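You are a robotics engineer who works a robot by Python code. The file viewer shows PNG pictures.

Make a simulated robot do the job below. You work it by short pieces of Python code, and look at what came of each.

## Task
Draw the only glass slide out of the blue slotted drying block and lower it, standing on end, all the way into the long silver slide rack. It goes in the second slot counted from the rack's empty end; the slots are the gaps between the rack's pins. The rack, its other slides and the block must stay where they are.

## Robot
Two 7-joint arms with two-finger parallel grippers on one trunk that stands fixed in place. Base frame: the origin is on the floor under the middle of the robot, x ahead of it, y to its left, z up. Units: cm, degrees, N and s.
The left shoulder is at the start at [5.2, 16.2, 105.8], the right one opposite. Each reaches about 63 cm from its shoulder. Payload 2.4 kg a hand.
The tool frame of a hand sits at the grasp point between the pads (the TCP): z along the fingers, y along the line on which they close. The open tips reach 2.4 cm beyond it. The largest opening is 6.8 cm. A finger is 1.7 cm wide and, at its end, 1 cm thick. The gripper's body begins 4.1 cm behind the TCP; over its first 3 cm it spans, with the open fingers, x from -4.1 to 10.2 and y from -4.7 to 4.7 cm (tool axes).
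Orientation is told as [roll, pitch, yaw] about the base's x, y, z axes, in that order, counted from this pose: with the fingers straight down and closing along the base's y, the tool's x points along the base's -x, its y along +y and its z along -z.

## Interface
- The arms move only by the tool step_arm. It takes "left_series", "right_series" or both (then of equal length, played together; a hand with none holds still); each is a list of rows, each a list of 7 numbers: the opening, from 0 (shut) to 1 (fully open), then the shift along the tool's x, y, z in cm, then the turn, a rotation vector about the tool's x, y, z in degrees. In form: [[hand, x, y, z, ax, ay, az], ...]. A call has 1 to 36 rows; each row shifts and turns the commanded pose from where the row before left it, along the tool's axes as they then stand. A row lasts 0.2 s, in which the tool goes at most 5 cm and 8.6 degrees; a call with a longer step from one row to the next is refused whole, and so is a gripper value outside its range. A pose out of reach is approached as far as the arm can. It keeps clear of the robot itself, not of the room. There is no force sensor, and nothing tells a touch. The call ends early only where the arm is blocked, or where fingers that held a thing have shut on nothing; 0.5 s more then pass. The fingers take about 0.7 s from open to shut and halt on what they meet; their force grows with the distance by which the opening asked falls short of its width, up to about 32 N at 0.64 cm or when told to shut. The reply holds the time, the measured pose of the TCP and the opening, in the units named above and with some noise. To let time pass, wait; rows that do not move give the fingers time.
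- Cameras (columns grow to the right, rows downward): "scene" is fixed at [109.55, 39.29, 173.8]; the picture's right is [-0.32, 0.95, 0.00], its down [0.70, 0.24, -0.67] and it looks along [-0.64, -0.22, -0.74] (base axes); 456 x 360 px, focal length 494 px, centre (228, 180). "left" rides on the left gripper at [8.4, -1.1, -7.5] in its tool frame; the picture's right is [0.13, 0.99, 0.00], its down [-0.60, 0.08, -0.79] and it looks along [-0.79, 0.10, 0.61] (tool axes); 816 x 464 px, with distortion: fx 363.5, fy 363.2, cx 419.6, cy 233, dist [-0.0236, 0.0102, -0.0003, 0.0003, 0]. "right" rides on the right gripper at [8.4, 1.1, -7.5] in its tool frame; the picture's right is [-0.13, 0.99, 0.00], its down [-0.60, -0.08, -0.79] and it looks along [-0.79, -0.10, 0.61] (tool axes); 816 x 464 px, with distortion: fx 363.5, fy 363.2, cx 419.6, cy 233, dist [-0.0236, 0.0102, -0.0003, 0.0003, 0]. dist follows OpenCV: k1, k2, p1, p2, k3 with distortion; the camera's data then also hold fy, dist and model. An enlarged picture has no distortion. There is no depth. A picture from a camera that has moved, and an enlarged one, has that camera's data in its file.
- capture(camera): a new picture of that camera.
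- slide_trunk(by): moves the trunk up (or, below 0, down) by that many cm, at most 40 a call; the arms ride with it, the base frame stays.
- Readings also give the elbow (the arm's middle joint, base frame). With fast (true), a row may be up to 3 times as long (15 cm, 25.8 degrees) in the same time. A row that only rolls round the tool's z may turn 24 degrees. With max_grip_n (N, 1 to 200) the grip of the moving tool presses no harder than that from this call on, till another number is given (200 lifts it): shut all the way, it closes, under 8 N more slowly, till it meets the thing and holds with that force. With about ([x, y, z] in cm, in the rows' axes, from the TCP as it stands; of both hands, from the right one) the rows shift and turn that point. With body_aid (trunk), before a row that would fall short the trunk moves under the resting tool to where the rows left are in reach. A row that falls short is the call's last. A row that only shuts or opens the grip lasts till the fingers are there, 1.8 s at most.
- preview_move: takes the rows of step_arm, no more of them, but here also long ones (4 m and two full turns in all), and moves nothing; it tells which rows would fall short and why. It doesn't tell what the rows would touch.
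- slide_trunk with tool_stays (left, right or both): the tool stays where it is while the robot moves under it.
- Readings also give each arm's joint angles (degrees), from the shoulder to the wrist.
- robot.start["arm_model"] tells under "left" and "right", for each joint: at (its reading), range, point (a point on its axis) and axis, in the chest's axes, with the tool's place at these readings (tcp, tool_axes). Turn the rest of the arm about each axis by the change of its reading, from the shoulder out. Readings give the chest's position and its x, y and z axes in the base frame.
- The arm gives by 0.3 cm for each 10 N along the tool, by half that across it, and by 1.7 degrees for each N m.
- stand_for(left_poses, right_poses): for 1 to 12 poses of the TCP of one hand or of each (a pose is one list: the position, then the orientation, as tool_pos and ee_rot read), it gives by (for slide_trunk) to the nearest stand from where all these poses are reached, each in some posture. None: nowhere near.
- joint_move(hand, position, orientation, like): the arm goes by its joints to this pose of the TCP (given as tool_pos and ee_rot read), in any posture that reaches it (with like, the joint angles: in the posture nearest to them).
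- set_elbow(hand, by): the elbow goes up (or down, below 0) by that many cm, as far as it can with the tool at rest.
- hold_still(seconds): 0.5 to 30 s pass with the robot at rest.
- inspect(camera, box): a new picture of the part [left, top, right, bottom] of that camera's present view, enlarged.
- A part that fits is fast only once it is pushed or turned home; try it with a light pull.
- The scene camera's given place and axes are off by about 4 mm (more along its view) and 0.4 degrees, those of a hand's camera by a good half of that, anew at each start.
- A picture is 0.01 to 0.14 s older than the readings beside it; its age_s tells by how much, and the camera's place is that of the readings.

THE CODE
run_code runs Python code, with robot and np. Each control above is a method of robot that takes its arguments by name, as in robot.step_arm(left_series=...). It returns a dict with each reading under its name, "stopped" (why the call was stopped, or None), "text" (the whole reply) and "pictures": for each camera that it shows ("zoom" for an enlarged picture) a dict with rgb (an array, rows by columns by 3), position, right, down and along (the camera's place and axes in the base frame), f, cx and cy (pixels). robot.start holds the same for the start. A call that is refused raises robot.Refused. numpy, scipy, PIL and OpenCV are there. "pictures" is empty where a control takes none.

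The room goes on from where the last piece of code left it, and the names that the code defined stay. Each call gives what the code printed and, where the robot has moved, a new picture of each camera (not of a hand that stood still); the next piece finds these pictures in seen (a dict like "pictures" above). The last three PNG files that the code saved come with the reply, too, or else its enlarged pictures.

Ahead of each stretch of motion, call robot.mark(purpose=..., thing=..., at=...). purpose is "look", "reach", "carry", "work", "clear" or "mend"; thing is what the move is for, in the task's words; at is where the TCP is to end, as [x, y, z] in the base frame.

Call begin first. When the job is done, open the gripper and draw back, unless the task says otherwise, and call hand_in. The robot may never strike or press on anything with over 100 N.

Request:
begin()

```text
The code runs in /workdir/runs/start0.
t: 0.0
left_tool_pos: [36.16, 29.01, 104.71]
left_ee_rot: [-0.1, 0.0, 0.0]
left_grip_width: 6.81
left_joint angles: [-17.4, 128.5, 32.3, 89.5, 124.3, -91.4, 19.0]
left_elbow: [13.95, 34.09, 119.16]
right_tool_pos: [27.15, -5.16, 108.27]
right_ee_rot: [-0.1, 0.2, 0.0]
right_grip_width: 6.8
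right_joint angles: [123.5, 28.9, -70.8, 109.6, -56.1, 109.8, -89.2]
right_elbow: [24.61, -25.66, 116.13]
trunk travel left (down, up): [-27.3, 57.7]
chest position: [3.73, -0.01, 105.87]
chest axes: [[0.9907, -0.0004, -0.136], [0.0002, 1.0, -0.0012], [0.136, 0.0012, 0.9907]]
at 0 s; pictures: scene, right, left
```

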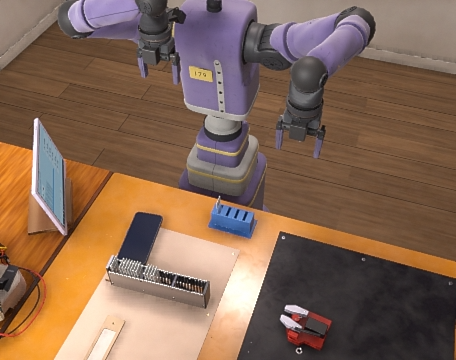

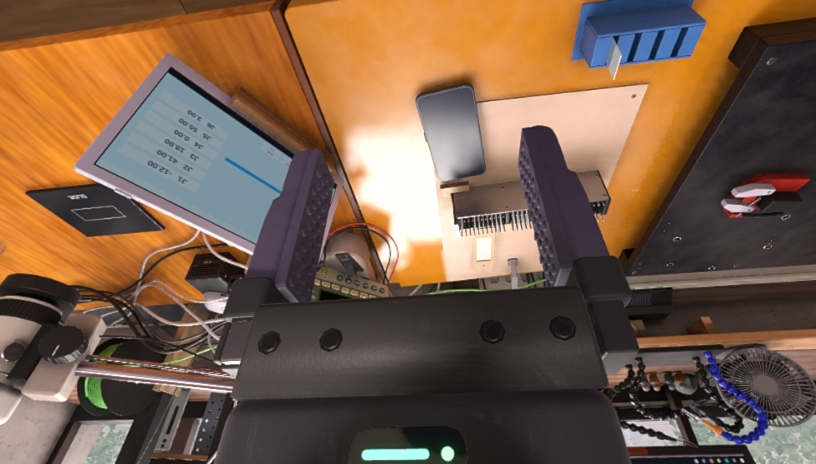

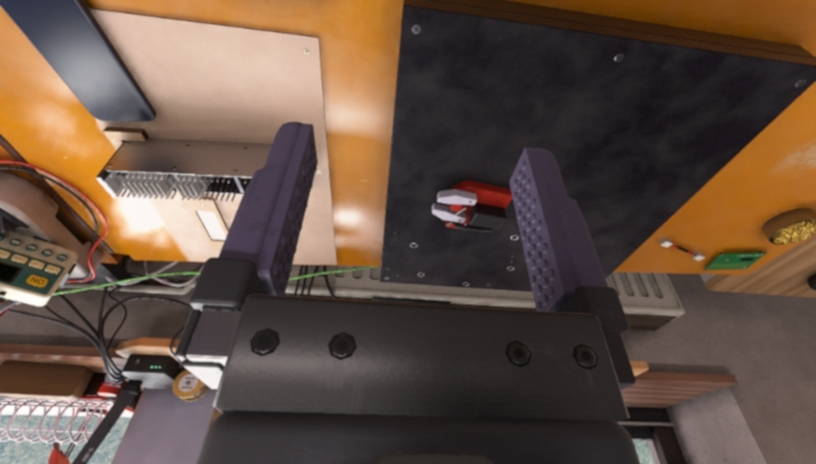

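```python
import json
print({k:v for k,v in robot.start.items() if k not in('pictures',)})
for k,p in robot.start['pictures'].items():
    print(k,{a:b for a,b in p.items() if a!='rgb'})
from PIL import Image
Z={}
r=robot.inspect(camera='scene',box=[195,180,270,245]); Z['sb']=r['pictures']['zoom']; Image.fromarray(Z['sb']['rgb']).save('a.png')
r=robot.inspect(camera='scene',box=[98,235,218,320]); Z['sr']=r['pictures']['zoom']; Image.fromarray(Z['sr']['rgb']).save('b.png')
r=robot.inspect(camera='right',box=[560,0,720,95]); Z['rb']=r['pictures']['zoom']; Image.fromarray(Z['rb']['rgb']).save('c.png')
for k,p in Z.items():
    print(k,p['rgb'].shape,{a:b for a,b in p.items() if a!='rgb'})
```

```text
{'stopped': None, 'text': 't: 0.0\nleft_tool_pos: [36.16, 29.01, 104.71]\nleft_ee_rot: [-0.1, 0.0, 0.0]\nleft_grip_width: 6.81\nleft_joint angles: [-17.4, 128.5, 32.3, 89.5, 124.3, -91.4, 19.0]\nleft_elbow: [13.95, 34.09, 119.16]\nright_tool_pos: [27.15, -5.16, 108.27]\nright_ee_rot: [-0.1, 0.2, 0.0]\nright_grip_width: 6.8\nright_joint angles: [123.5, 28.9, -70.8, 109.6, -56.1, 109.8, -89.2]\nright_elbow: [24.61, -25.66, 116.13]\ntrunk travel left (down, up): [-27.3, 57.7]\nchest position: [3.73, -0.01, 105.87]\nchest axes: [[0.9907, -0.0004, -0.136], [0.0002, 1.0, -0.0012], [0.136, 0.0012, 0.9907]]', 't': 0.0, 'left_tool_pos': [36.16, 29.01, 104.71], 'left_ee_rot': [-0.1, 0.0, 0.0], 'left_grip_width': 6.81, 'left_joint angles': [-17.4, 128.5, 32.3, 89.5, 124.3, -91.4, 19.0], 'left_elbow': [13.95, 34.09, 119.16], 'right_tool_pos': [27.15, -5.16, 108.27], 'right_ee_rot': [-0.1, 0.2, 0.0], 'right_grip_width': 6.8, 'right_joint angles': [123.5, 28.9, -70.8, 109.6, -56.1, 109.8, -89.2], 'right_elbow': [24.61, -25.66, 116.13], 'trunk travel left (down, up)': [-27.3, 57.7], 'chest position':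 [3.73, -0.01, 105.87], 'chest axes': [[0.9907, -0.0004, -0.136], [0.0002, 1.0, -0.0012], [0.136, 0.0012, 0.9907]], 'arm_model': {'left': {'at': [-17.41, 128.5, 32.32, 89.54, 124.27, -91.36, 19.03], 'range': [[-66.0, 170.0], [-23.0, 147.0], [-147.0, 147.0], [2.0, 144.0], [-164.0, 164.0], [-115.0, 115.0], [-172.0, 172.0]], 'point': [[1.49, 9.98, 0.0], [1.49, 16.1, 0.0], [2.8, 21.71, 4.28], [8.31, 33.93, 14.65], [15.36, 33.68, 17.3], [29.36, 28.77, 19.64], [30.13, 28.78, 14.19]], 'axis': [[0.0002, -1.0, -0.0012], [0.9556, 0.0005, -0.2946], [-0.1832, -0.782, -0.5958], [0.3161, 0.527, -0.7889], [-0.9323, 0.3265, -0.1554], [-0.3232, -0.9452, -0.0472], [-0.14, -0.0015, 0.9901]], 'slides': [False, False, False, False, False, False, False], 'tcp': [31.68, 28.8, 3.2], 'tool_axes': [[-0.9901, 0.0005, -0.14], [0.0003, 1.0, 0.0016], [0.14, 0.0015, -0.9901]]}, 'right': {'at': [123.48, 28.91, -70.77, 109.57, -56.13, 109.77, -89.24], 'range': [[-66.0, 170.0], [-23.0, 147.0], [-147.0, 147.0], [2.0, 144.0], [-164.0, 164.0], [-115.0, 115.0], [-172.0, 172.0]], 'point': [[1.49, -10.24, -0.03], [1.49, -16.35, -0.04], [6.72, -19.82, 3.45], [19.42, -25.76, 12.97], [20.97, -19.59, 17.0], [20.09, -5.47, 22.03], [20.86, -5.46, 16.59]], 'axis': [[0.0002, -1.0, -0.0012], [0.5556, 0.0011, -0.8314], [0.7279, -0.4839, 0.4858], [-0.6569, -0.2893, 0.6962], [-0.0588, 0.9403, 0.3352], [-0.9902, -0.0123, -0.1391], [0.139, 0.0021, -0.9903]], 'slides': [False, False, False, False, False, False, False], 'tcp': [22.4, -5.44, 5.6], 'tool_axes': [[-0.9903, 0.0009, -0.139], [0.0006, 1.0, 0.0022], [0.139, 0.0021, -0.9903]]}}}
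scene {'position': array([109.55,  39.29, 173.8 ]), 'right': array([-0.3229,  0.9464,  0.    ]), 'down': array([ 0.7001,  0.2388, -0.6729]), 'along': array([-0.6369, -0.2173, -0.7397]), 'f': 494.5, 'cx': 228.0, 'cy': 180.0, 'age_s': 0.051}
right {'position': array([ 18.7 ,  -4.09, 115.74]), 'right': array([ 1.311e-01,  9.914e-01, -4.000e-04]), 'down': array([ 0.6052, -0.0798,  0.7921]), 'along': array([ 0.7852, -0.1041, -0.6104]), 'f': 363.5, 'cx': 419.6, 'cy': 233.0, 'fy': 363.2, 'dist': array([-0.0236,  0.0102, -0.0003,  0.0003,  0.    ]), 'model': 'radial', 'age_s': 0.032}
left {'position': array([ 27.71,  28.15, 112.14]), 'right': array([-0.1279,  0.9918, -0.0013]), 'down': array([0.6048, 0.0789, 0.7926]), 'along': array([ 0.7862,  0.1005, -0.6099]), 'f': 363.5, 'cx': 419.6, 'cy': 233.0, 'fy': 363.2, 'dist': array([-0.0236,  0.0102, -0.0003,  0.0003,  0.    ]), 'model': 'radial', 'age_s': 0.023}
sb (360, 456, 3) {'position': array([109.55,  39.29, 173.8 ]), 'right': array([-0.3229,  0.9464,  0.    ]), 'down': array([ 0.7001,  0.2388, -0.6729]), 'along': array([-0.6369, -0.2173, -0.7397]), 'f': 2739.0, 'cx': 203.1, 'cy': -0.0, 'age_s': 0.051}
sr (360, 456, 3) {'position': array([109.55,  39.29, 173.8 ]), 'right': array([-0.3229,  0.9464,  0.    ]), 'down': array([ 0.7001,  0.2388, -0.6729]), 'along': array([-0.6369, -0.2173, -0.7397]), 'f': 1879.3, 'cx': 494.0, 'cy': -190.5, 'age_s': 0.051}
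rb (459, 816, 3) {'position': array([ 18.7 ,  -4.09, 115.74]), 'right': array([ 1.311e-01,  9.914e-01, -4.000e-04]), 'down': array([ 0.6052, -0.0798,  0.7921]), 'along': array([ 0.7852, -0.1041, -0.6104]), 'f': 1716.3, 'cx': -643.3, 'cy': 1114.7, 'age_s': 0.032}
at 0 s; pictures: a.png, b.png, c.png
```

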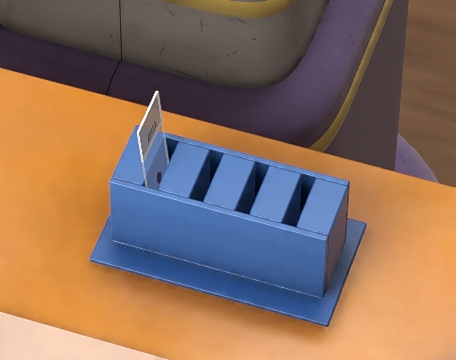

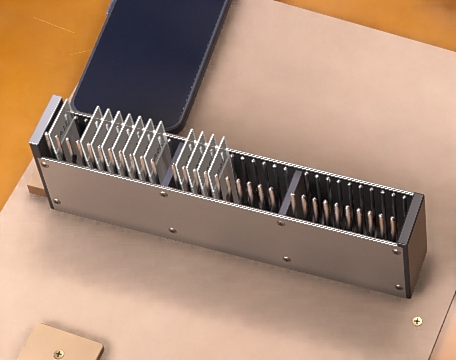

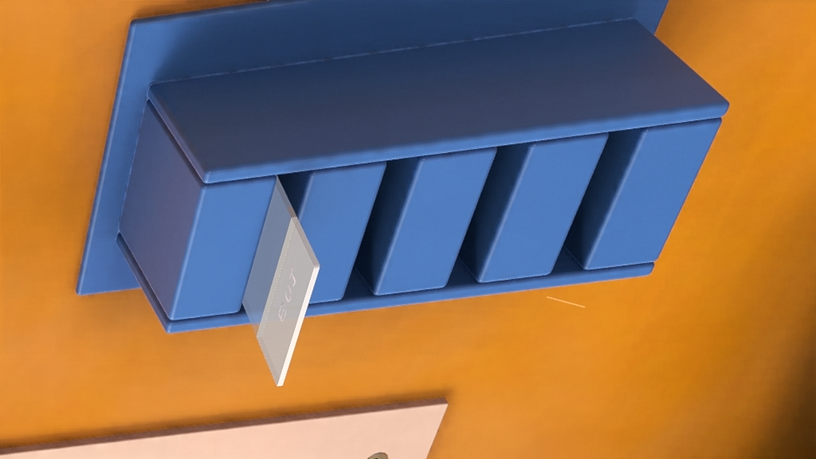

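```python
import cv2
def zoom(cam,box,name,sc=1):
    r=robot.inspect(camera=cam,box=box); p=r['pictures']['zoom']; Z[name]=p
    im=p['rgb']
    if sc!=1: im=cv2.resize(im,None,fx=sc,fy=sc,interpolation=cv2.INTER_CUBIC)
    Image.fromarray(im).save(name+'.png'); print(name,p['rgb'].shape,p['f'],p['cx'],p['cy'])
    return p
zoom('scene',[160,265,217,310],'sr2',2)
zoom('right',[440,155,630,262],'rr')
zoom('left',[85,115,275,222],'lr')
```

```text
sr2 (360, 456, 3) 3956.4 544.0 -680.0
rr (459, 816, 3) 1546.8 -86.2 334.3
lr (459, 816, 3) 1527.5 1426.1 504.0
at 0 s; pictures: sr2.png, rr.png, lr.png
```

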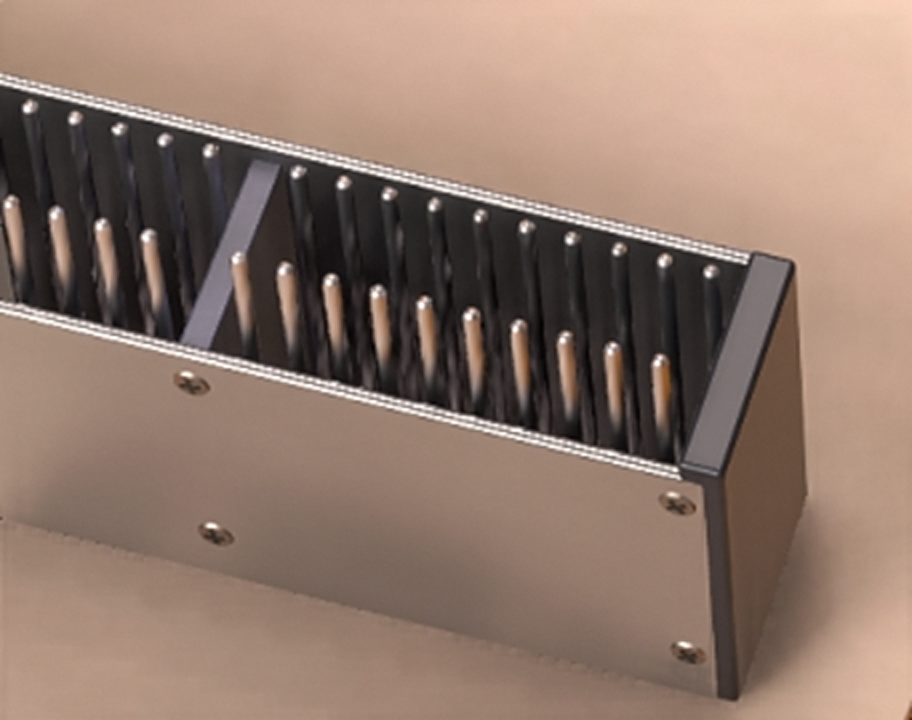

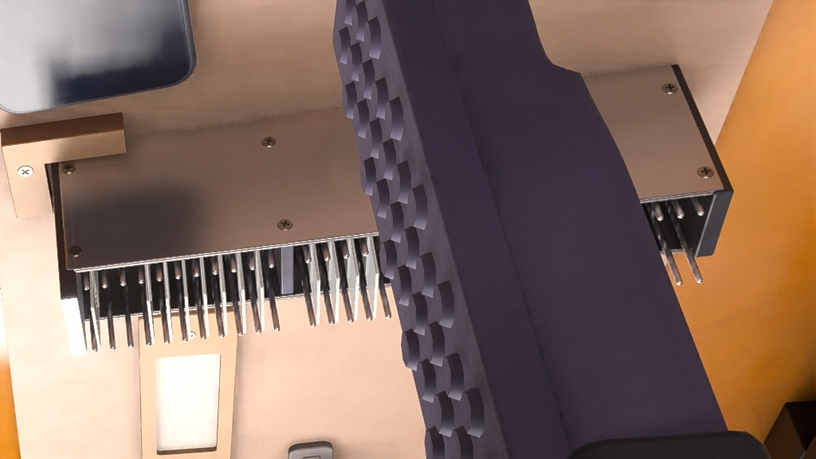

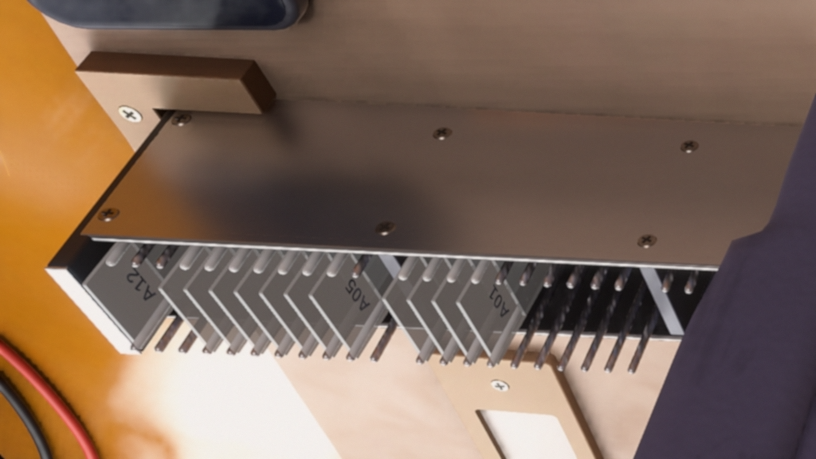

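```python
def ray(p,u,v):
    if 'dist' in p:
        K=np.array([[p['f'],0,p['cx']],[0,p['fy'],p['cy']],[0,0,1]])
        x,y=cv2.undistortPoints(np.array([[[u,v]]],float),K,np.array(p['dist']))[0,0]
    else:
        x=(u-p['cx'])/p['f']; y=(v-p['cy'])/p['f']
    d=np.array(p['along'])+x*np.array(p['right'])+y*np.array(p['down'])
    return np.array(p['position'],float),d/np.linalg.norm(d)
def tri(*obs):
    A=np.zeros((3,3));b=np.zeros(3);R=[]
    for p,u,v in obs:
        o,d=ray(p,u,v);M=np.eye(3)-np.outer(d,d);A+=M;b+=M@o;R.append((o,M))
    X=np.linalg.solve(A,b)
    return X.round(2),[round(float(np.linalg.norm(M@(X-o))),2) for o,M in R]
def onz(p,u,v,z):
    o,d=ray(p,u,v);return (o+d*(z-o[2])/d[2]).round(2)
def proj(p,X):
    d=np.array(X,float)-p['position'];z=d@p['along'];x=d@p['right']/z;y=d@p['down']/z
    if 'dist' in p:
        k1,k2,p1,p2,k3=p['dist'];r2=x*x+y*y;s=1+k1*r2+k2*r2*r2
        x,y=x*s+2*p1*x*y+p2*(r2+2*x*x),y*s+p1*(r2+2*y*y)+2*p2*x*y
        return np.array([p['cx']+p['f']*x,p['cy']+p['fy']*y])
    return np.array([p['cx']+p['f']*x,p['cy']+p['f']*y])
print('slide top near',tri((Z['sb'],158,91),(Z['rb'],319,265)))
print('slide top far',tri((Z['sb'],138,130),(Z['rb'],281,385)))
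print('block top near left',tri((Z['sb'],349,182),(Z['rb'],728,105)))
print('block top far left',tri((Z['sb'],329,238),(Z['rb'],653,272)))
print('block top far right',tri((Z['sb'],110,181),(Z['rb'],168,331)))
print('block base far right',tri((Z['sb'],90,259),(Z['rb'],78,294)))
print('rack end top near',tri((Z['sr2'],795/2,260/2),(Z['rr'],733,190)))
print('rack end top far',tri((Z['sr2'],722/2,475/2),(Z['rr'],714,254)))
print('rack end bot near',tri((Z['sr2'],806/2,495/2),(Z['rr'],679,65)))
print('pin1 near',tri((Z['sr2'],711/2,270/2),(Z['rr'],700,214)))
print('pin1 far',tri((Z['sr2'],660/2,358/2),(Z['rr'],699,281)))
print('pin2 near',tri((Z['sr2'],665/2,259/2),(Z['rr'],680,216)))
print('pin2 far',tri((Z['sr2'],612/2,346/2),(Z['rr'],679,283)))
print('screw',tri((Z['lr'],442,133),(Z['rr'],268,142)),tri((Z['lr'],385,229),(Z['rr'],285,225)),tri((Z['lr'],108,214),(Z['rr'],75,250)),tri((Z['lr'],129,114),(Z['rr'],25,172)))
```

```text
slide top near (array([37.  , 12.25, 82.76]), [0.2, 0.2])
slide top far (array([39.41, 12.2 , 82.84]), [0.2, 0.2])
block top near left (array([36.62, 20.94, 79.41]), [0.24, 0.24])
block top far left (array([39.9 , 20.99, 79.46]), [0.27, 0.27])
block top far right (array([39.92, 11.03, 79.47]), [0.18, 0.18])
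block base far right (array([41.21, 10.44, 75.18]), [0.17, 0.17])
rack end top near (array([58.84, 17.67, 81.25]), [0.19, 0.19])
rack end top far (array([62.13, 17.9 , 81.24]), [0.15, 0.15])
rack end bot near (array([58.95, 17.72, 75.22]), [0.16, 0.16])
pin1 near (array([59.52, 16.73, 81.57]), [0.2, 0.2])
pin1 far (array([61.59, 16.86, 82.76]), [0.18, 0.18])
pin2 near (array([59.55, 16.1 , 81.57]), [0.19, 0.19])
pin2 far (array([61.62, 16.21, 82.75]), [0.17, 0.17])
screw (array([59.86,  3.29, 76.36]), [0.04, 0.04]) (array([59.87,  3.31, 80.4 ]), [0.09, 0.09]) (array([60.19, -3.91, 80.46]), [0.1, 0.1]) (array([60.37, -5.49, 76.28]), [0.05, 0.05])
at 0 s; pictures: none, as the robot has not moved
```

```python
for pitch in (0,-10,-20,-30):
    poses=[[38.0,12.2,84,0,pitch,0],[38.0,12.2,93,0,pitch,0],[60.3,15.8,93,0,pitch,3],[60.3,15.8,84.3,0,pitch,3]]
    for h in ('left','right'):
        try:
            r=robot.stand_for(**{h+'_poses':poses}); print(pitch,h,r['text'])
        except robot.Refused as e: print(pitch,h,'ref',e)
zoom('scene',[102,248,160,294],'sr3',2)
zoom('scene',[203,190,241,220],'sb2',2)
zoom('left',[150,160,250,216],'lr2')
```

```text
0 left by: None
0 right by: None
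-10 left by: None
-10 right by: None
-20 left by: None
-20 right by: None
-30 left by: None
-30 right by: None
sr3 (360, 456, 3) 3870.4 987.1 -532.2
sb2 (360, 456, 3) 5934.6 300.0 -120.0
lr2 (459, 816, 3) 2903.4 2177.9 592.5
at 0 s; pictures: scene, sr3.png, sb2.png, lr2.png
```

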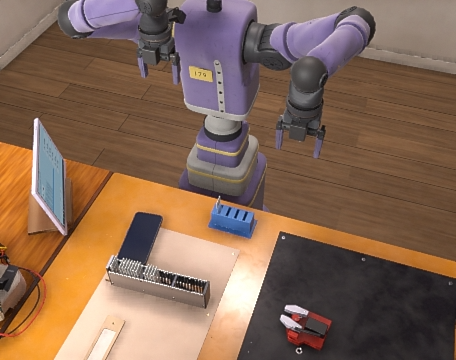

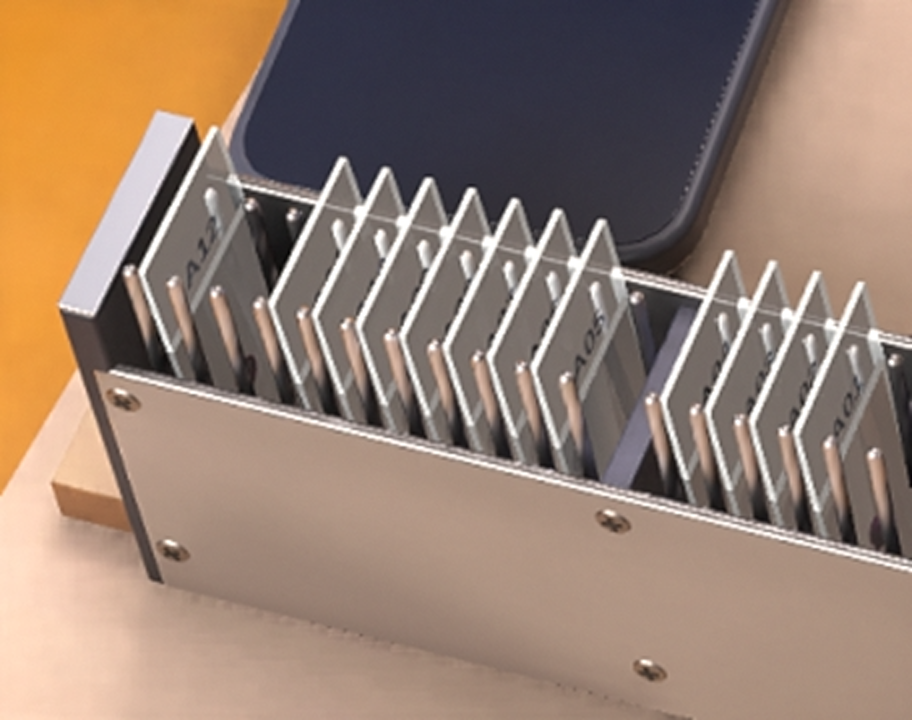

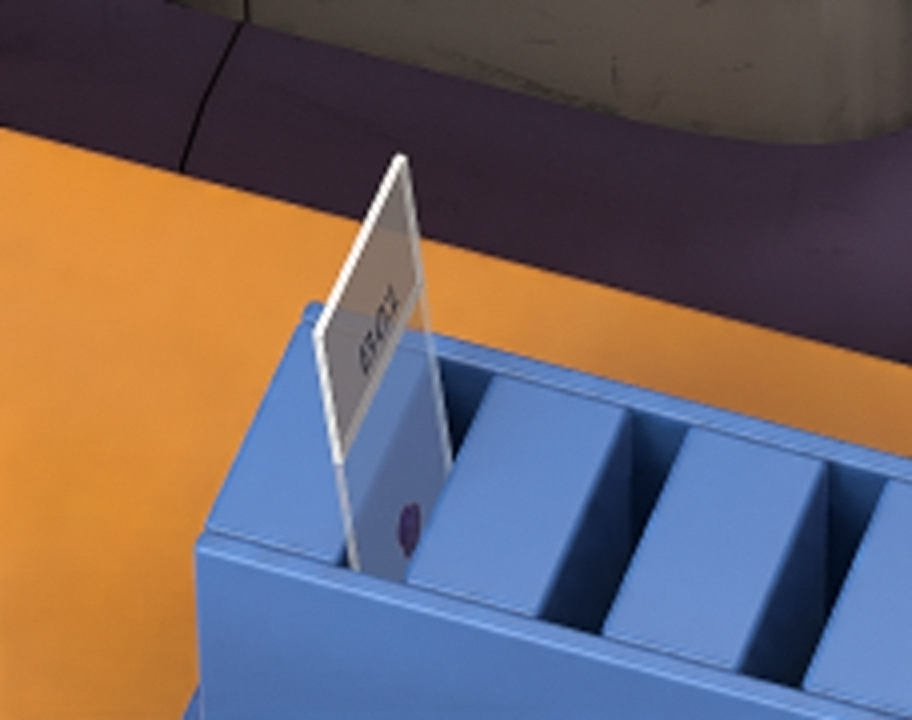

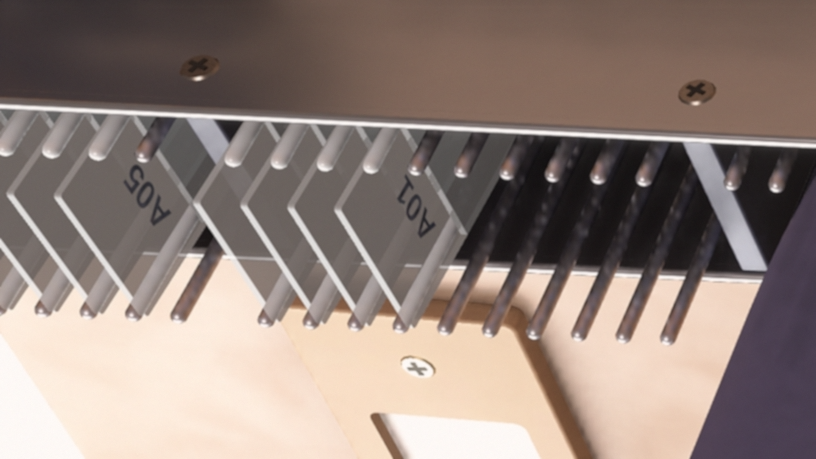

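```python
print('A01 top near',tri((Z['sr3'],861/2,284/2),(Z['lr2'],338,209)))
print('A01 top far',tri((Z['sr3'],795/2,432/2),(Z['lr2'],412,327)))
print('A05 top near',tri((Z['sr3'],603/2,221/2),(Z['lr2'],57,196)))
print('A05 top far',tri((Z['sr3'],534/2,366/2),(Z['lr2'],148,315)))
print('pin far after A01',tri((Z['sr3'],830/2,440/2),(Z['lr2'],445,330)))
print('pin near after A01',tri((Z['sr3'],895/2,360/2),(Z['lr2'],416,169)))
for pitch in (0,-10,-20,-30,-40,-50,-60):
    out=[]
    for P in [[38.0,12.2,84],[38.0,12.2,90],[60.3,15.8,92],[60.3,15.8,84.3]]:
        th=np.radians(-pitch)
        Q=[P[0]-2.0*np.sin(th),P[1],P[2]-2*(1-np.cos(th))]
        r=robot.stand_for(left_poses=[Q+[0,pitch,0]]); out.append(r['text'])
    print(pitch,out)
```

```text
A01 top near (array([59.87,  6.2 , 82.97]), [0.04, 0.04])
A01 top far (array([62.31,  6.35, 82.98]), [0.02, 0.02])
A05 top near (array([60.09,  2.41, 82.99]), [0.05, 0.05])
A05 top far (array([62.52,  2.59, 82.99]), [0.0, 0.0])
pin far after A01 (array([62.28,  6.84, 83.  ]), [0.03, 0.03])
pin near after A01 (array([60.19,  6.71, 81.78]), [0.04, 0.04])
0 ['by: 0.0', 'by: 0.0', 'by: None', 'by: None']
-10 ['by: 0.0', 'by: 0.0', 'by: None', 'by: None']
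-20 ['by: 0.0', 'by: 0.0', 'by: None', 'by: None']
-30 ['by: 0.0', 'by: 0.0', 'by: None', 'by: -20.0']
-40 ['by: 0.0', 'by: 0.0', 'by: -10.0', 'by: -20.0']
-50 ['by: 0.0', 'by: 0.0', 'by: -10.0', 'by: -20.0']
-60 ['by: 0.0', 'by: 10.0', 'by: -10.0', 'by: -10.0']
at 0 s; pictures: scene
```

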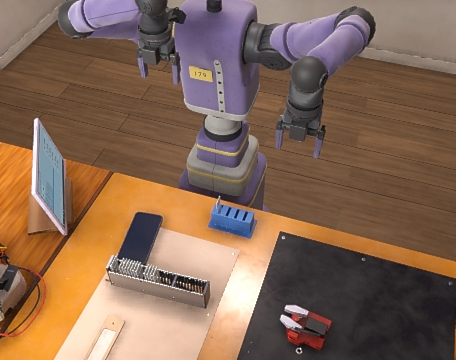

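```python
from scipy.spatial.transform import Rotation as Rot
R0=np.diag([-1.,1,-1])
def Rof(rpy): return Rot.from_euler('xyz',rpy,degrees=True).as_matrix()@R0
def rpyof(R): return Rot.from_matrix(R@R0.T).as_euler('xyz',degrees=True)
for pitch in (40,45,50,55):
  for name,o,o2 in (('A',[0,-pitch,0],[0,-pitch,3.5]),('B',[0,pitch,180],[0,pitch,183.5-360])):
    poses=[[36.6,12.2,84]+o,[36.6,12.2,90]+o,[59.0,15.8,92.5]+o2,[59.0,15.8,84.1]+o2]
    print(pitch,name,Rof(o)[:,2].round(2),robot.stand_for(left_poses=poses)['text'],[robot.stand_for(left_poses=[p])['text'] for p in poses],robot.stand_for(left_poses=poses[2:])['text'])
zoom('left',[215,105,375,205],'lf1');zoom('left',[470,130,630,230],'lf2');zoom('scene',[265,105,341,165],'sf',2)
```

```text
40 A [ 0.64  0.   -0.77] by: -10.0 ['by: 0.0', 'by: 0.0', 'by: -10.0', 'by: -20.0'] by: -10.0
40 B [ 0.64 -0.   -0.77] by: -10.0 ['by: 0.0', 'by: 0.0', 'by: -10.0', 'by: -20.0'] by: -10.0
45 A [ 0.71  0.   -0.71] by: 0.0 ['by: 0.0', 'by: 0.0', 'by: -10.0', 'by: -20.0'] by: -10.0
45 B [ 0.71 -0.   -0.71] by: 0.0 ['by: 0.0', 'by: 0.0', 'by: -10.0', 'by: -20.0'] by: -10.0
50 A [ 0.77  0.   -0.64] by: 0.0 ['by: 0.0', 'by: 0.0', 'by: -10.0', 'by: -20.0'] by: -10.0
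50 B [ 0.77 -0.   -0.64] by: 0.0 ['by: 0.0', 'by: 0.0', 'by: -10.0', 'by: -20.0'] by: -10.0
55 A [ 0.82  0.   -0.57] by: 0.0 ['by: 0.0', 'by: 0.0', 'by: -10.0', 'by: -20.0'] by: -20.0
55 B [ 0.82 -0.   -0.57] by: 0.0 ['by: 0.0', 'by: 0.0', 'by: -10.0', 'by: -20.0'] by: -20.0
lf1 (459, 816, 3) 1649.4 977.4 586.0
lf2 (459, 816, 3) 1654.9 -189.4 472.7
sf (360, 456, 3) 2967.3 -222.0 450.0
at 0 s; pictures: scene, lf1.png, lf2.png, sf.png
```

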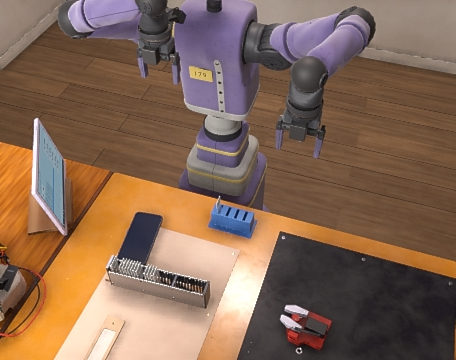

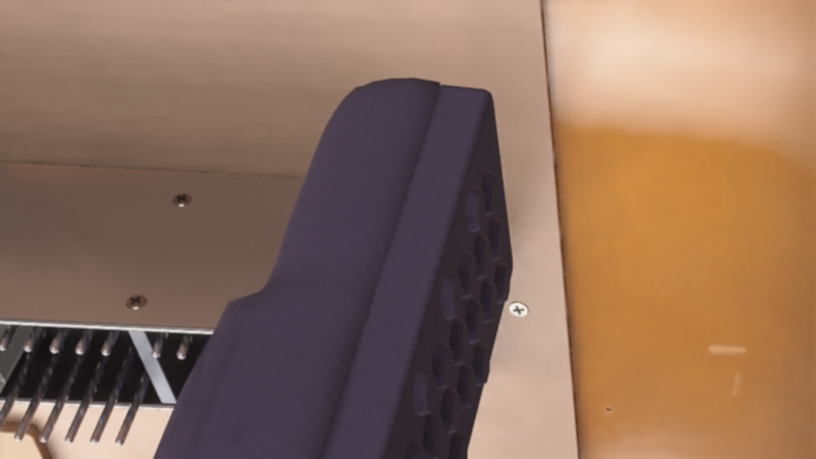

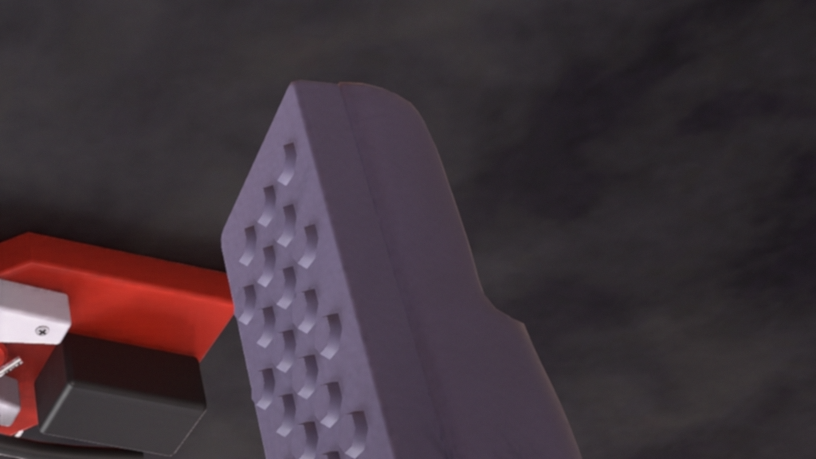

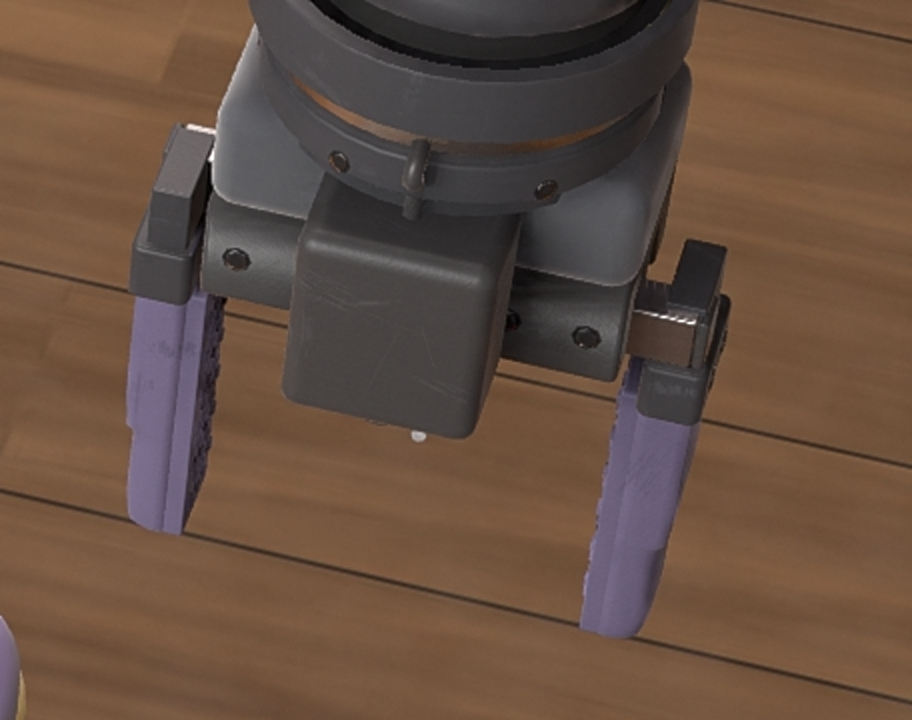

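```python
st=robot.start
P0=np.array(st['left_tool_pos']);RR0=Rof(st['left_ee_rot'])
def toolray(p,u,v,P,R):
    o,d=ray(p,u,v);return R.T@(o-P),R.T@d
for nm,u,v,y in (('lf1',492,91,-3.4),('lf1',513,272,-3.4),('lf2',292,80,3.4),('lf2',219,240,3.4)):
    o,d=toolray(Z[nm],u,v,P0,RR0);print(nm,o.round(2),(o+d*(y-o[1])/d[1]).round(2))
# scene check with finger tips
for y in(-3.4,3.4):
    print(proj(Z['sf'],P0+RR0@np.array([-0.85,y,2.4]))*2)
def row(Pa,Ra,Pb,Rb,g):
    return [g]+list(Ra.T@(np.array(Pb)-Pa))+list(Rot.from_matrix(Ra.T@Rb).as_rotvec(degrees=True))
def rows_of(P,R,wps):
    out=[]
    for Pb,Rb,g in wps:
        out.append([float(x) for x in row(np.array(P),R,Pb,Rb,g)]);P,R=np.array(Pb),Rb
    return out
A=Rof([0,-45,0]);B=Rof([0,45,180])
def tail(R): return [([36.6,12.2,88],R,.3),([36.6,12.2,84],R,.3),([36.6,12.2,92],R,.3),([59,15.8,92.5],R,.3),([59,15.8,84.1],R,.3)]
print(robot.preview_move(left_series=rows_of(P0,RR0,tail(A)))['text'])
for s in(1,-1):
    mid=Rof([0,-22,0])@Rot.from_euler('z',90*s,degrees=True).as_matrix()
    print(s,robot.preview_move(left_series=rows_of(P0,RR0,[([36.4,20,96],mid,.6)]+tail(B)))['text'])
```

```text
lf1 [ 8.45 -0.87 -7.43] [ 0.85 -3.4   2.6 ]
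lf1 [ 8.45 -0.87 -7.43] [-0.83 -3.4   2.56]
lf2 [ 8.45 -0.87 -7.43] [1.49 3.4  1.74]
lf2 [ 8.45 -0.87 -7.43] [-0.08  3.4   1.76]
[165.00719015 553.90612166]
[553.61197281 645.13357096]
left hand would fall short: row 4, 5 (row 4: joint 1, 2 at its end (1 is at the shoulder); short by 3.2 cm and 0.0 degrees; another posture of the arm reaches the last pose; with body_aid the robot looks for a place from which the rows are in reach)
1 left hand would fall short: row 5, 6 (row 5: joint 1, 2 at its end (1 is at the shoulder); short by 3.6 cm and 0.0 degrees; another posture of the arm reaches the last pose; with body_aid the robot looks for a place from which the rows are in reach)
-1 left hand would fall short: row 2, 3, 4, 5, 6 (row 2: joint 7 at its end (1 is at the shoulder); short by 9.1 cm and 74.0 degrees; another posture of the arm reaches the last pose; with body_aid the robot looks for a place from which the rows are in reach)
at 0 s; pictures: scene
```

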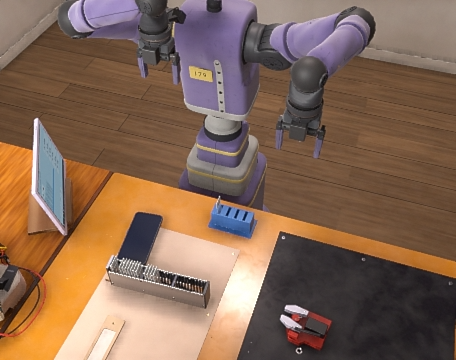

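```python
from scipy.optimize import least_squares
AM=st['arm_model']['left']
CP=np.array(st['chest position']);CA=np.array(st['chest axes']).T
def fk(q,cp=CP,ca=CA,m=AM):
    R=np.eye(3);t=np.zeros(3);pts=[]
    for i in range(7):
        p=np.array(m['point'][i]);a=np.array(m['axis'][i]);a=a/np.linalg.norm(a)
        pts.append(cp+ca@(R@p+t))
        Ri=Rot.from_rotvec(a*np.radians(q[i]-m['at'][i])).as_matrix()
        t=t+R@(p-Ri@p);R=R@Ri
    return cp+ca@(R@np.array(m['tcp'])+t),ca@R@np.array(m['tool_axes']).T,pts
q0=np.array(AM['at']);rng=np.array(AM['range'])
print(fk(q0)[0],fk(q0)[1].round(2))
def ik(P,R,qs,cp=CP,w=0.002):
    def f(q):
        p,r,_=fk(q,cp)
        return np.r_[p-P,Rot.from_matrix(r@R.T).as_rotvec(degrees=True)*.3,w*(q-qs)]
    s=least_squares(f,np.clip(qs,rng[:,0]+1,rng[:,1]-1),bounds=(rng[:,0],rng[:,1]))
    return s.x,np.linalg.norm(s.fun[:6])
rs=np.random.RandomState(0)
for dz in(0,-10):
  cp=CP+[0,0,dz]
  for nm,R in(('A',A),('B',B)):
    sols=[]
    for k in range(25):
        qs=rs.uniform(rng[:,0],rng[:,1]);qs[1]=rs.uniform(0,85)
        q,e=ik(np.array([35,12.2,88]),R,qs,cp)
        if e<.1 and q[1]<90 and fk(q,cp)[2][3][1]>20: sols.append(q)
    sols.sort(key=lambda q:np.abs(q-q0).sum())
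    for q in sols[:8]: print(dz,nm,q.round(0),fk(q,cp)[2][3].round(0))
```

```text
[ 35.556336  28.781168 104.6972  ] [[-1.  0.  0.]
 [ 0.  1.  0.]
 [-0.  0. -1.]]
0 A [  22.   25.  -26.  144.    6. -105.   37.] [13. 25. 85.]
0 A [  28.   34.  -33.  144.   12. -104.   48.] [14. 28. 87.]
0 A [  38.   44.  -45.  144.   17. -100.   61.] [16. 31. 91.]
0 A [ 125.   40. -139.  144.   30.  -72.  121.] [ 23.  30. 113.]
0 A [  35.   41.  -42.  144. -164.  101. -122.] [16. 31. 90.]
0 A [  69.   55.  -79.  144. -155.   92.  -97.] [19. 34. 98.]
0 B [  40.   45.  -48.  144.   18. -100. -117.] [17. 32. 91.]
0 B [  30.   36.  -36.  144.   13. -103. -129.] [15. 29. 88.]
0 B [  24.   28.  -29.  144.    8. -105. -139.] [14. 26. 86.]
0 B [ 77.  55. -87. 144.  26. -89. -92.] [ 20.  34. 100.]
0 B [  35.   41.  -42.  144. -164.  101.   58.] [16. 31. 90.]
0 B [  35.   41.  -42.  144. -164.  101.   58.] [16. 31. 90.]
0 B [  44.   47.  -52.  144. -160.   99.   67.] [17. 32. 92.]
0 B [  59.   53.  -68.  144. -156.   94.   78.] [19. 34. 96.]
at 0 s; pictures: none, as the robot has not moved
```

```python
off=P0-fk(q0)[0]
np.set_printoptions(suppress=True,linewidth=160)
for nm,R,j7 in(('A',A,88),('B',B,-92)):
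  for seed in ([45,47,-55,138,20,-95,j7-20],[77,55,-87,138,26,-89,j7],[105,50,-118,138,30,-78,j7+20]):
    q,e=ik(np.array([37,12.2,89])-off,R,np.array(seed,float))
    print(nm,q.round(0),round(e,3),fk(q)[2][3].round(0))
    for s in np.linspace(0,1,9)[1:]:
        p,r,pts=fk(q0+(q-q0)*s);print('   ',(p+off).round(1),r[:,2].round(2),pts[3].round(0))
    qq=q
    for P in([37,12.2,84],[37,12.2,90],[48,14,92.5],[59.3,15.8,92.5],[59.3,15.8,84.1]):
        qq,e=ik(np.array(P)-off,R,qq);print('  ->',P,qq.round(0),round(e,3),fk(qq)[2][3].round(0))
```

```text
A [ 49.  46. -53. 141.  23. -98.  67.] 0.0 [18. 32. 93.]
    [ 33.3  35.  101.3] [-0.01  0.1  -0.99] [ 11.  37. 117.]
    [30.8 38.4 96.9] [-0.04  0.17 -0.98] [  9.  39. 113.]
    [29.5 39.  92.2] [-0.04  0.21 -0.98] [  8.  40. 109.]
    [29.8 37.1 88. ] [ 0.01  0.25 -0.97] [  8.  40. 104.]
    [31.5 33.  85.2] [ 0.12  0.26 -0.96] [  9.  39. 100.]
    [33.9 27.1 84.2] [ 0.3   0.23 -0.93] [12. 38. 97.]
    [36.1 19.9 85.5] [ 0.51  0.15 -0.85] [15. 35. 94.]
    [37.  12.2 89. ] [ 0.71 -0.   -0.71] [18. 32. 93.]
  -> [37, 12.2, 84] [ 42.  48. -58. 136.  13. -89.  68.] 0.0 [16. 32. 92.]
  -> [37, 12.2, 90] [  51.   46.  -52.  141.   25. -100.   67.] 0.001 [19. 32. 94.]
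  -> [48, 14, 92.5] [ 63.  39. -48. 110.  33. -87.  50.] 0.001 [23. 30. 96.]
  -> [59.3, 15.8, 92.5] [ 76.  24. -50.  64.  36. -67.  29.] 0.002 [27. 24. 99.]
  -> [59.3, 15.8, 84.1] [ 68.  22. -52.  57.  32. -54.  31.] 0.0 [26. 23. 96.]
A [ 79.  54. -85. 141.  30. -89.  86.] 0.0 [ 21.  34. 101.]
    [ 33.1  35.6 101.8] [ 0.    0.11 -0.99] [ 10.  37. 117.]
    [30.4 39.1 97.5] [-0.02  0.16 -0.99] [  8.  39. 114.]
    [29.3 39.5 92.7] [-0.01  0.2  -0.98] [  7.  40. 110.]
    [30.  37.1 88.4] [ 0.04  0.22 -0.98] [  8.  40. 106.]
    [32.1 32.4 85.8] [ 0.15  0.23 -0.96] [ 10.  40. 103.]
    [34.8 26.2 85.2] [ 0.32  0.21 -0.92] [ 13.  38. 100.]
    [36.7 19.2 86.5] [ 0.53  0.14 -0.84] [ 17.  36. 100.]
    [37.  12.2 89. ] [ 0.71 -0.   -0.71] [ 21.  34. 101.]
  -> [37, 12.2, 84] [ 72.  53. -91. 136.  18. -83.  88.] 0.0 [20. 34. 98.]
  -> [37, 12.2, 90] [ 81.  54. -84. 141.  33. -90.  86.] 0.0 [ 21.  34. 101.]
  -> [48, 14, 92.5] [ 87.  48. -80. 110.  43. -74.  66.] 0.001 [ 23.  32. 103.]
  -> [59.3, 15.8, 92.5] [ 89.  29. -78.  64.  52. -58.  41.] 0.002 [ 27.  26. 103.]
  -> [59.3, 15.8, 84.1] [ 80.  26. -80.  57.  46. -46.  44.] 0.0 [27. 24. 99.]
A [ 109.   50. -117.  141.   34.  -78.  103.] 0.0 [ 22.  33. 108.]
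    [ 32.7  36.3 101.8] [ 0.02  0.09 -1.  ] [ 10.  37. 117.]
    [30.  39.7 96.9] [ 0.02  0.12 -0.99] [  7.  39. 113.]
    [29.5 39.  91.5] [ 0.03  0.12 -0.99] [  6.  40. 109.]
    [31.1 35.1 87.2] [ 0.09  0.12 -0.99] [  8.  40. 105.]
    [33.8 29.1 85.2] [ 0.21  0.13 -0.97] [ 11.  39. 103.]
    [36.2 22.4 85.5] [ 0.38  0.12 -0.92] [ 15.  38. 102.]
    [37.3 16.4 87.1] [ 0.56  0.07 -0.83] [ 19.  35. 104.]
    [37.  12.2 89. ] [ 0.71 -0.   -0.71] [ 22.  33. 108.]
  -> [37, 12.2, 84] [  99.   47. -122.  136.   21.  -76.  107.] 0.0 [ 23.  32. 105.]
  -> [37, 12.2, 90] [ 110.   51. -116.  141.   36.  -79.  102.] 0.001 [ 22.  33. 108.]
  -> [48, 14, 92.5] [ 112.   46. -112.  110.   50.  -60.   80.] 0.001 [ 23.  32. 109.]
  -> [59.3, 15.8, 92.5] [ 104.   29. -106.   64.   68.  -46.   49.] 0.003 [ 27.  26. 107.]
  -> [59.3, 15.8, 84.1] [  93.   26. -108.   57.   59.  -36.   56.] 0.001 [ 28.  24. 103.]
B [  49.   46.  -53.  141.   23.  -98. -113.] 0.0 [18. 32. 93.]
    [ 33.3  35.  101.3] [-0.01  0.1  -0.99] [ 11.  37. 117.]
    [30.8 38.4 96.9] [-0.04  0.17 -0.98] [  9.  39. 113.]
    [29.5 39.  92.2] [-0.04  0.21 -0.98] [  8.  40. 109.]
    [29.8 37.1 88. ] [ 0.01  0.25 -0.97] [  8.  40. 104.]
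    [31.5 33.  85.2] [ 0.12  0.26 -0.96] [  9.  39. 100.]
    [33.9 27.1 84.2] [ 0.3   0.23 -0.93] [12. 38. 97.]
    [36.1 19.9 85.5] [ 0.51  0.15 -0.85] [15. 35. 94.]
    [37.  12.2 89. ] [ 0.71 -0.   -0.71] [18. 32. 93.]
  -> [37, 12.2, 84] [  42.   48.  -58.  136.   13.  -89. -112.] 0.0 [16. 32. 92.]
  -> [37, 12.2, 90] [  51.   46.  -52.  141.   25. -100. -113.] 0.001 [19. 32. 94.]
  -> [48, 14, 92.5] [  63.   39.  -48.  110.   33.  -87. -130.] 0.001 [23. 30. 96.]
  -> [59.3, 15.8, 92.5] [  76.   24.  -50.   64.   36.  -67. -151.] 0.002 [27. 24. 99.]
  -> [59.3, 15.8, 84.1] [  68.   22.  -52.   57.   32.  -54. -149.] 0.0 [26. 23. 96.]
B [ 79.  54. -85. 141.  30. -89. -94.] 0.0 [ 21.  34. 101.]
    [ 33.1  35.6 101.8] [ 0.    0.11 -0.99] [ 10.  37. 117.]
    [30.4 39.1 97.5] [-0.02  0.16 -0.99] [  8.  39. 114.]
    [29.3 39.5 92.7] [-0.01  0.2  -0.98] [  7.  40. 110.]
    [30.  37.1 88.4] [ 0.04  0.22 -0.98] [  8.  40. 106.]
    [32.1 32.4 85.8] [ 0.15  0.23 -0.96] [ 10.  40. 103.]
    [34.8 26.2 85.2] [ 0.32  0.21 -0.92] [ 13.  38. 100.]
    [36.7 19.2 86.5] [ 0.53  0.14 -0.84] [ 17.  36. 100.]
    [37.  12.2 89. ] [ 0.71 -0.   -0.71] [ 21.  34. 101.]
  -> [37, 12.2, 84] [ 72.  53. -91. 136.  18. -83. -91.] 0.0 [20. 34. 98.]
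  -> [37, 12.2, 90] [ 81.  54. -84. 141.  33. -90. -94.] 0.0 [ 21.  34. 101.]
  -> [48, 14, 92.5] [  87.   48.  -80.  110.   43.  -74. -114.] 0.001 [ 23.  32. 103.]
  -> [59.3, 15.8, 92.5] [  89.   30.  -78.   64.   52.  -58. -139.] 0.002 [ 27.  26. 103.]
  -> [59.3, 15.8, 84.1] [  80.   26.  -80.   57.   46.  -46. -136.] 0.0 [27. 24. 99.]
B [ 109.   50. -117.  141.   34.  -78.  -77.] 0.0 [ 22.  33. 108.]
    [ 32.7  36.3 101.8] [ 0.02  0.09 -1.  ] [ 10.  37. 117.]
    [30.  39.7 96.9] [ 0.02  0.12 -0.99] [  7.  39. 113.]
    [29.5 39.  91.5] [ 0.03  0.12 -0.99] [  6.  40. 109.]
    [31.1 35.1 87.2] [ 0.09  0.12 -0.99] [  8.  40. 105.]
    [33.8 29.1 85.2] [ 0.21  0.13 -0.97] [ 11.  39. 103.]
    [36.2 22.5 85.5] [ 0.38  0.12 -0.92] [ 15.  38. 102.]
    [37.3 16.4 87.1] [ 0.56  0.07 -0.83] [ 19.  35. 104.]
    [37.  12.2 89. ] [ 0.71 -0.   -0.71] [ 22.  33. 108.]
  -> [37, 12.2, 84] [  99.   47. -122.  136.   21.  -76.  -73.] 0.0 [ 23.  32. 105.]
  -> [37, 12.2, 90] [ 110.   51. -116.  141.   36.  -79.  -78.] 0.001 [ 22.  33. 108.]
  -> [48, 14, 92.5] [ 112.   46. -112.  111.   50.  -60. -100.] 0.001 [ 23.  32. 109.]
  -> [59.3, 15.8, 92.5] [ 104.   29. -106.   64.   68.  -46. -131.] 0.003 [ 27.  26. 107.]
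  -> [59.3, 15.8, 84.1] [  93.   26. -108.   57.   59.  -36. -124.] 0.001 [ 28.  24. 103.]
at 0 s; pictures: none, as the robot has not moved
```

```python
T=np.array([37.6,12.2,91.0])
q,e=ik(T-off,B,np.array([88,53,-95,140,32,-86,-89.]));print(q.round(0),e)
robot.mark(purpose='reach',thing='glass slide',at=[36.6,12.2,84.0])
r=robot.joint_move(hand='left',position=list(T),orientation=[0,45,180],like=[float(x) for x in q])
print(r['text'])
```

```text
[ 91.  54. -92. 140.  37. -86. -91.] 0.00018227333067901357
t: 3.3
left_tool_pos: [37.81, 12.17, 90.86]
left_ee_rot: [0.0, 44.8, -179.7]
left_grip_width: 6.81
left_joint angles: [88.9, 53.7, -90.0, 139.4, 36.3, -86.7, -92.5]
left_elbow: [21.12, 34.14, 103.7]
right_tool_pos: [27.18, -5.18, 108.27]
right_ee_rot: [-0.2, 0.3, 0.0]
right_grip_width: 6.8
right_joint angles: [123.3, 28.8, -70.9, 109.6, -56.3, 109.7, -89.2]
right_elbow: [24.68, -25.59, 116.44]
trunk travel left (down, up): [-27.3, 57.7]
chest position: [3.67, 0.09, 106.04]
chest axes: [[0.9908, -0.0001, -0.1352], [0.0, 1.0, -0.0006], [0.1352, 0.0006, 0.9908]]
at 3 s; pictures: scene, left
```

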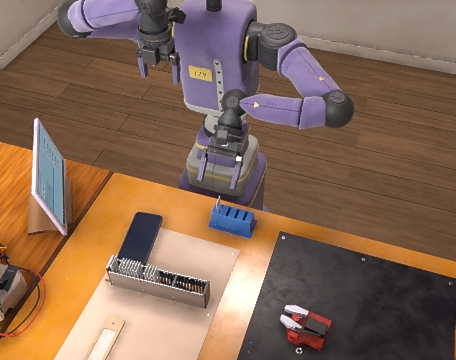

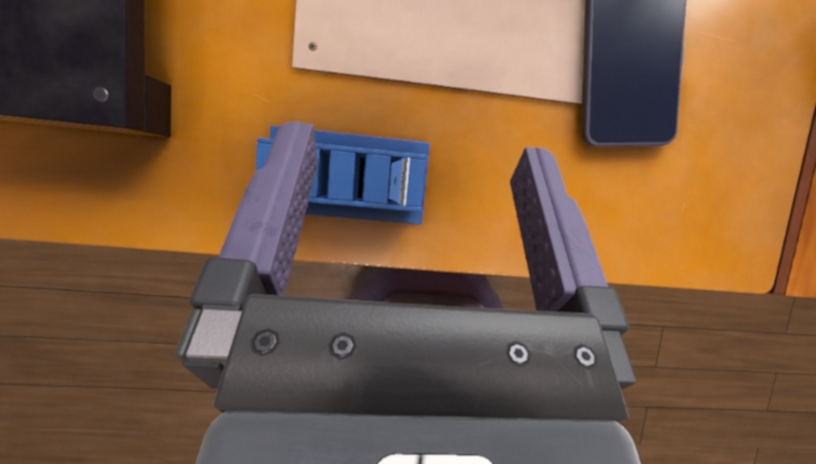

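```python
POSE={}
def zoom(cam,box,name,sc=1,save=True):
    r=robot.inspect(camera=cam,box=box); p=r['pictures']['zoom']; Z[name]=p
    im=p['rgb']
    if sc!=1: im=cv2.resize(im,None,fx=sc,fy=sc,interpolation=cv2.INTER_CUBIC)
    if save: Image.fromarray(im).save(name+'.png')
    print(name,p['rgb'].shape,p['f'],p['cx'],p['cy'],p['position'],r.get('left_tool_pos'),r.get('left_ee_rot'))
    return p
zoom('left',[330,140,470,220],'l1',1.5)
zoom('scene',[190,160,266,220],'s1',2.5)
zoom('right',[540,0,720,160],'r1',1.5)
r=robot.capture(camera='left');print(r['text'])
```

```text
l1 (459, 816, 3) 2076.4 520.3 533.2 [ 38.47  13.4  102.1 ] None None
s1 (360, 456, 3) 2967.3 228.0 120.0 [109.55  39.29 173.8 ] None None
r1 (459, 816, 3) 1024.9 -191.1 665.6 [ 18.73  -4.1  115.74] None None
taken
at 3 s; pictures: l1.png, s1.png, r1.png
```

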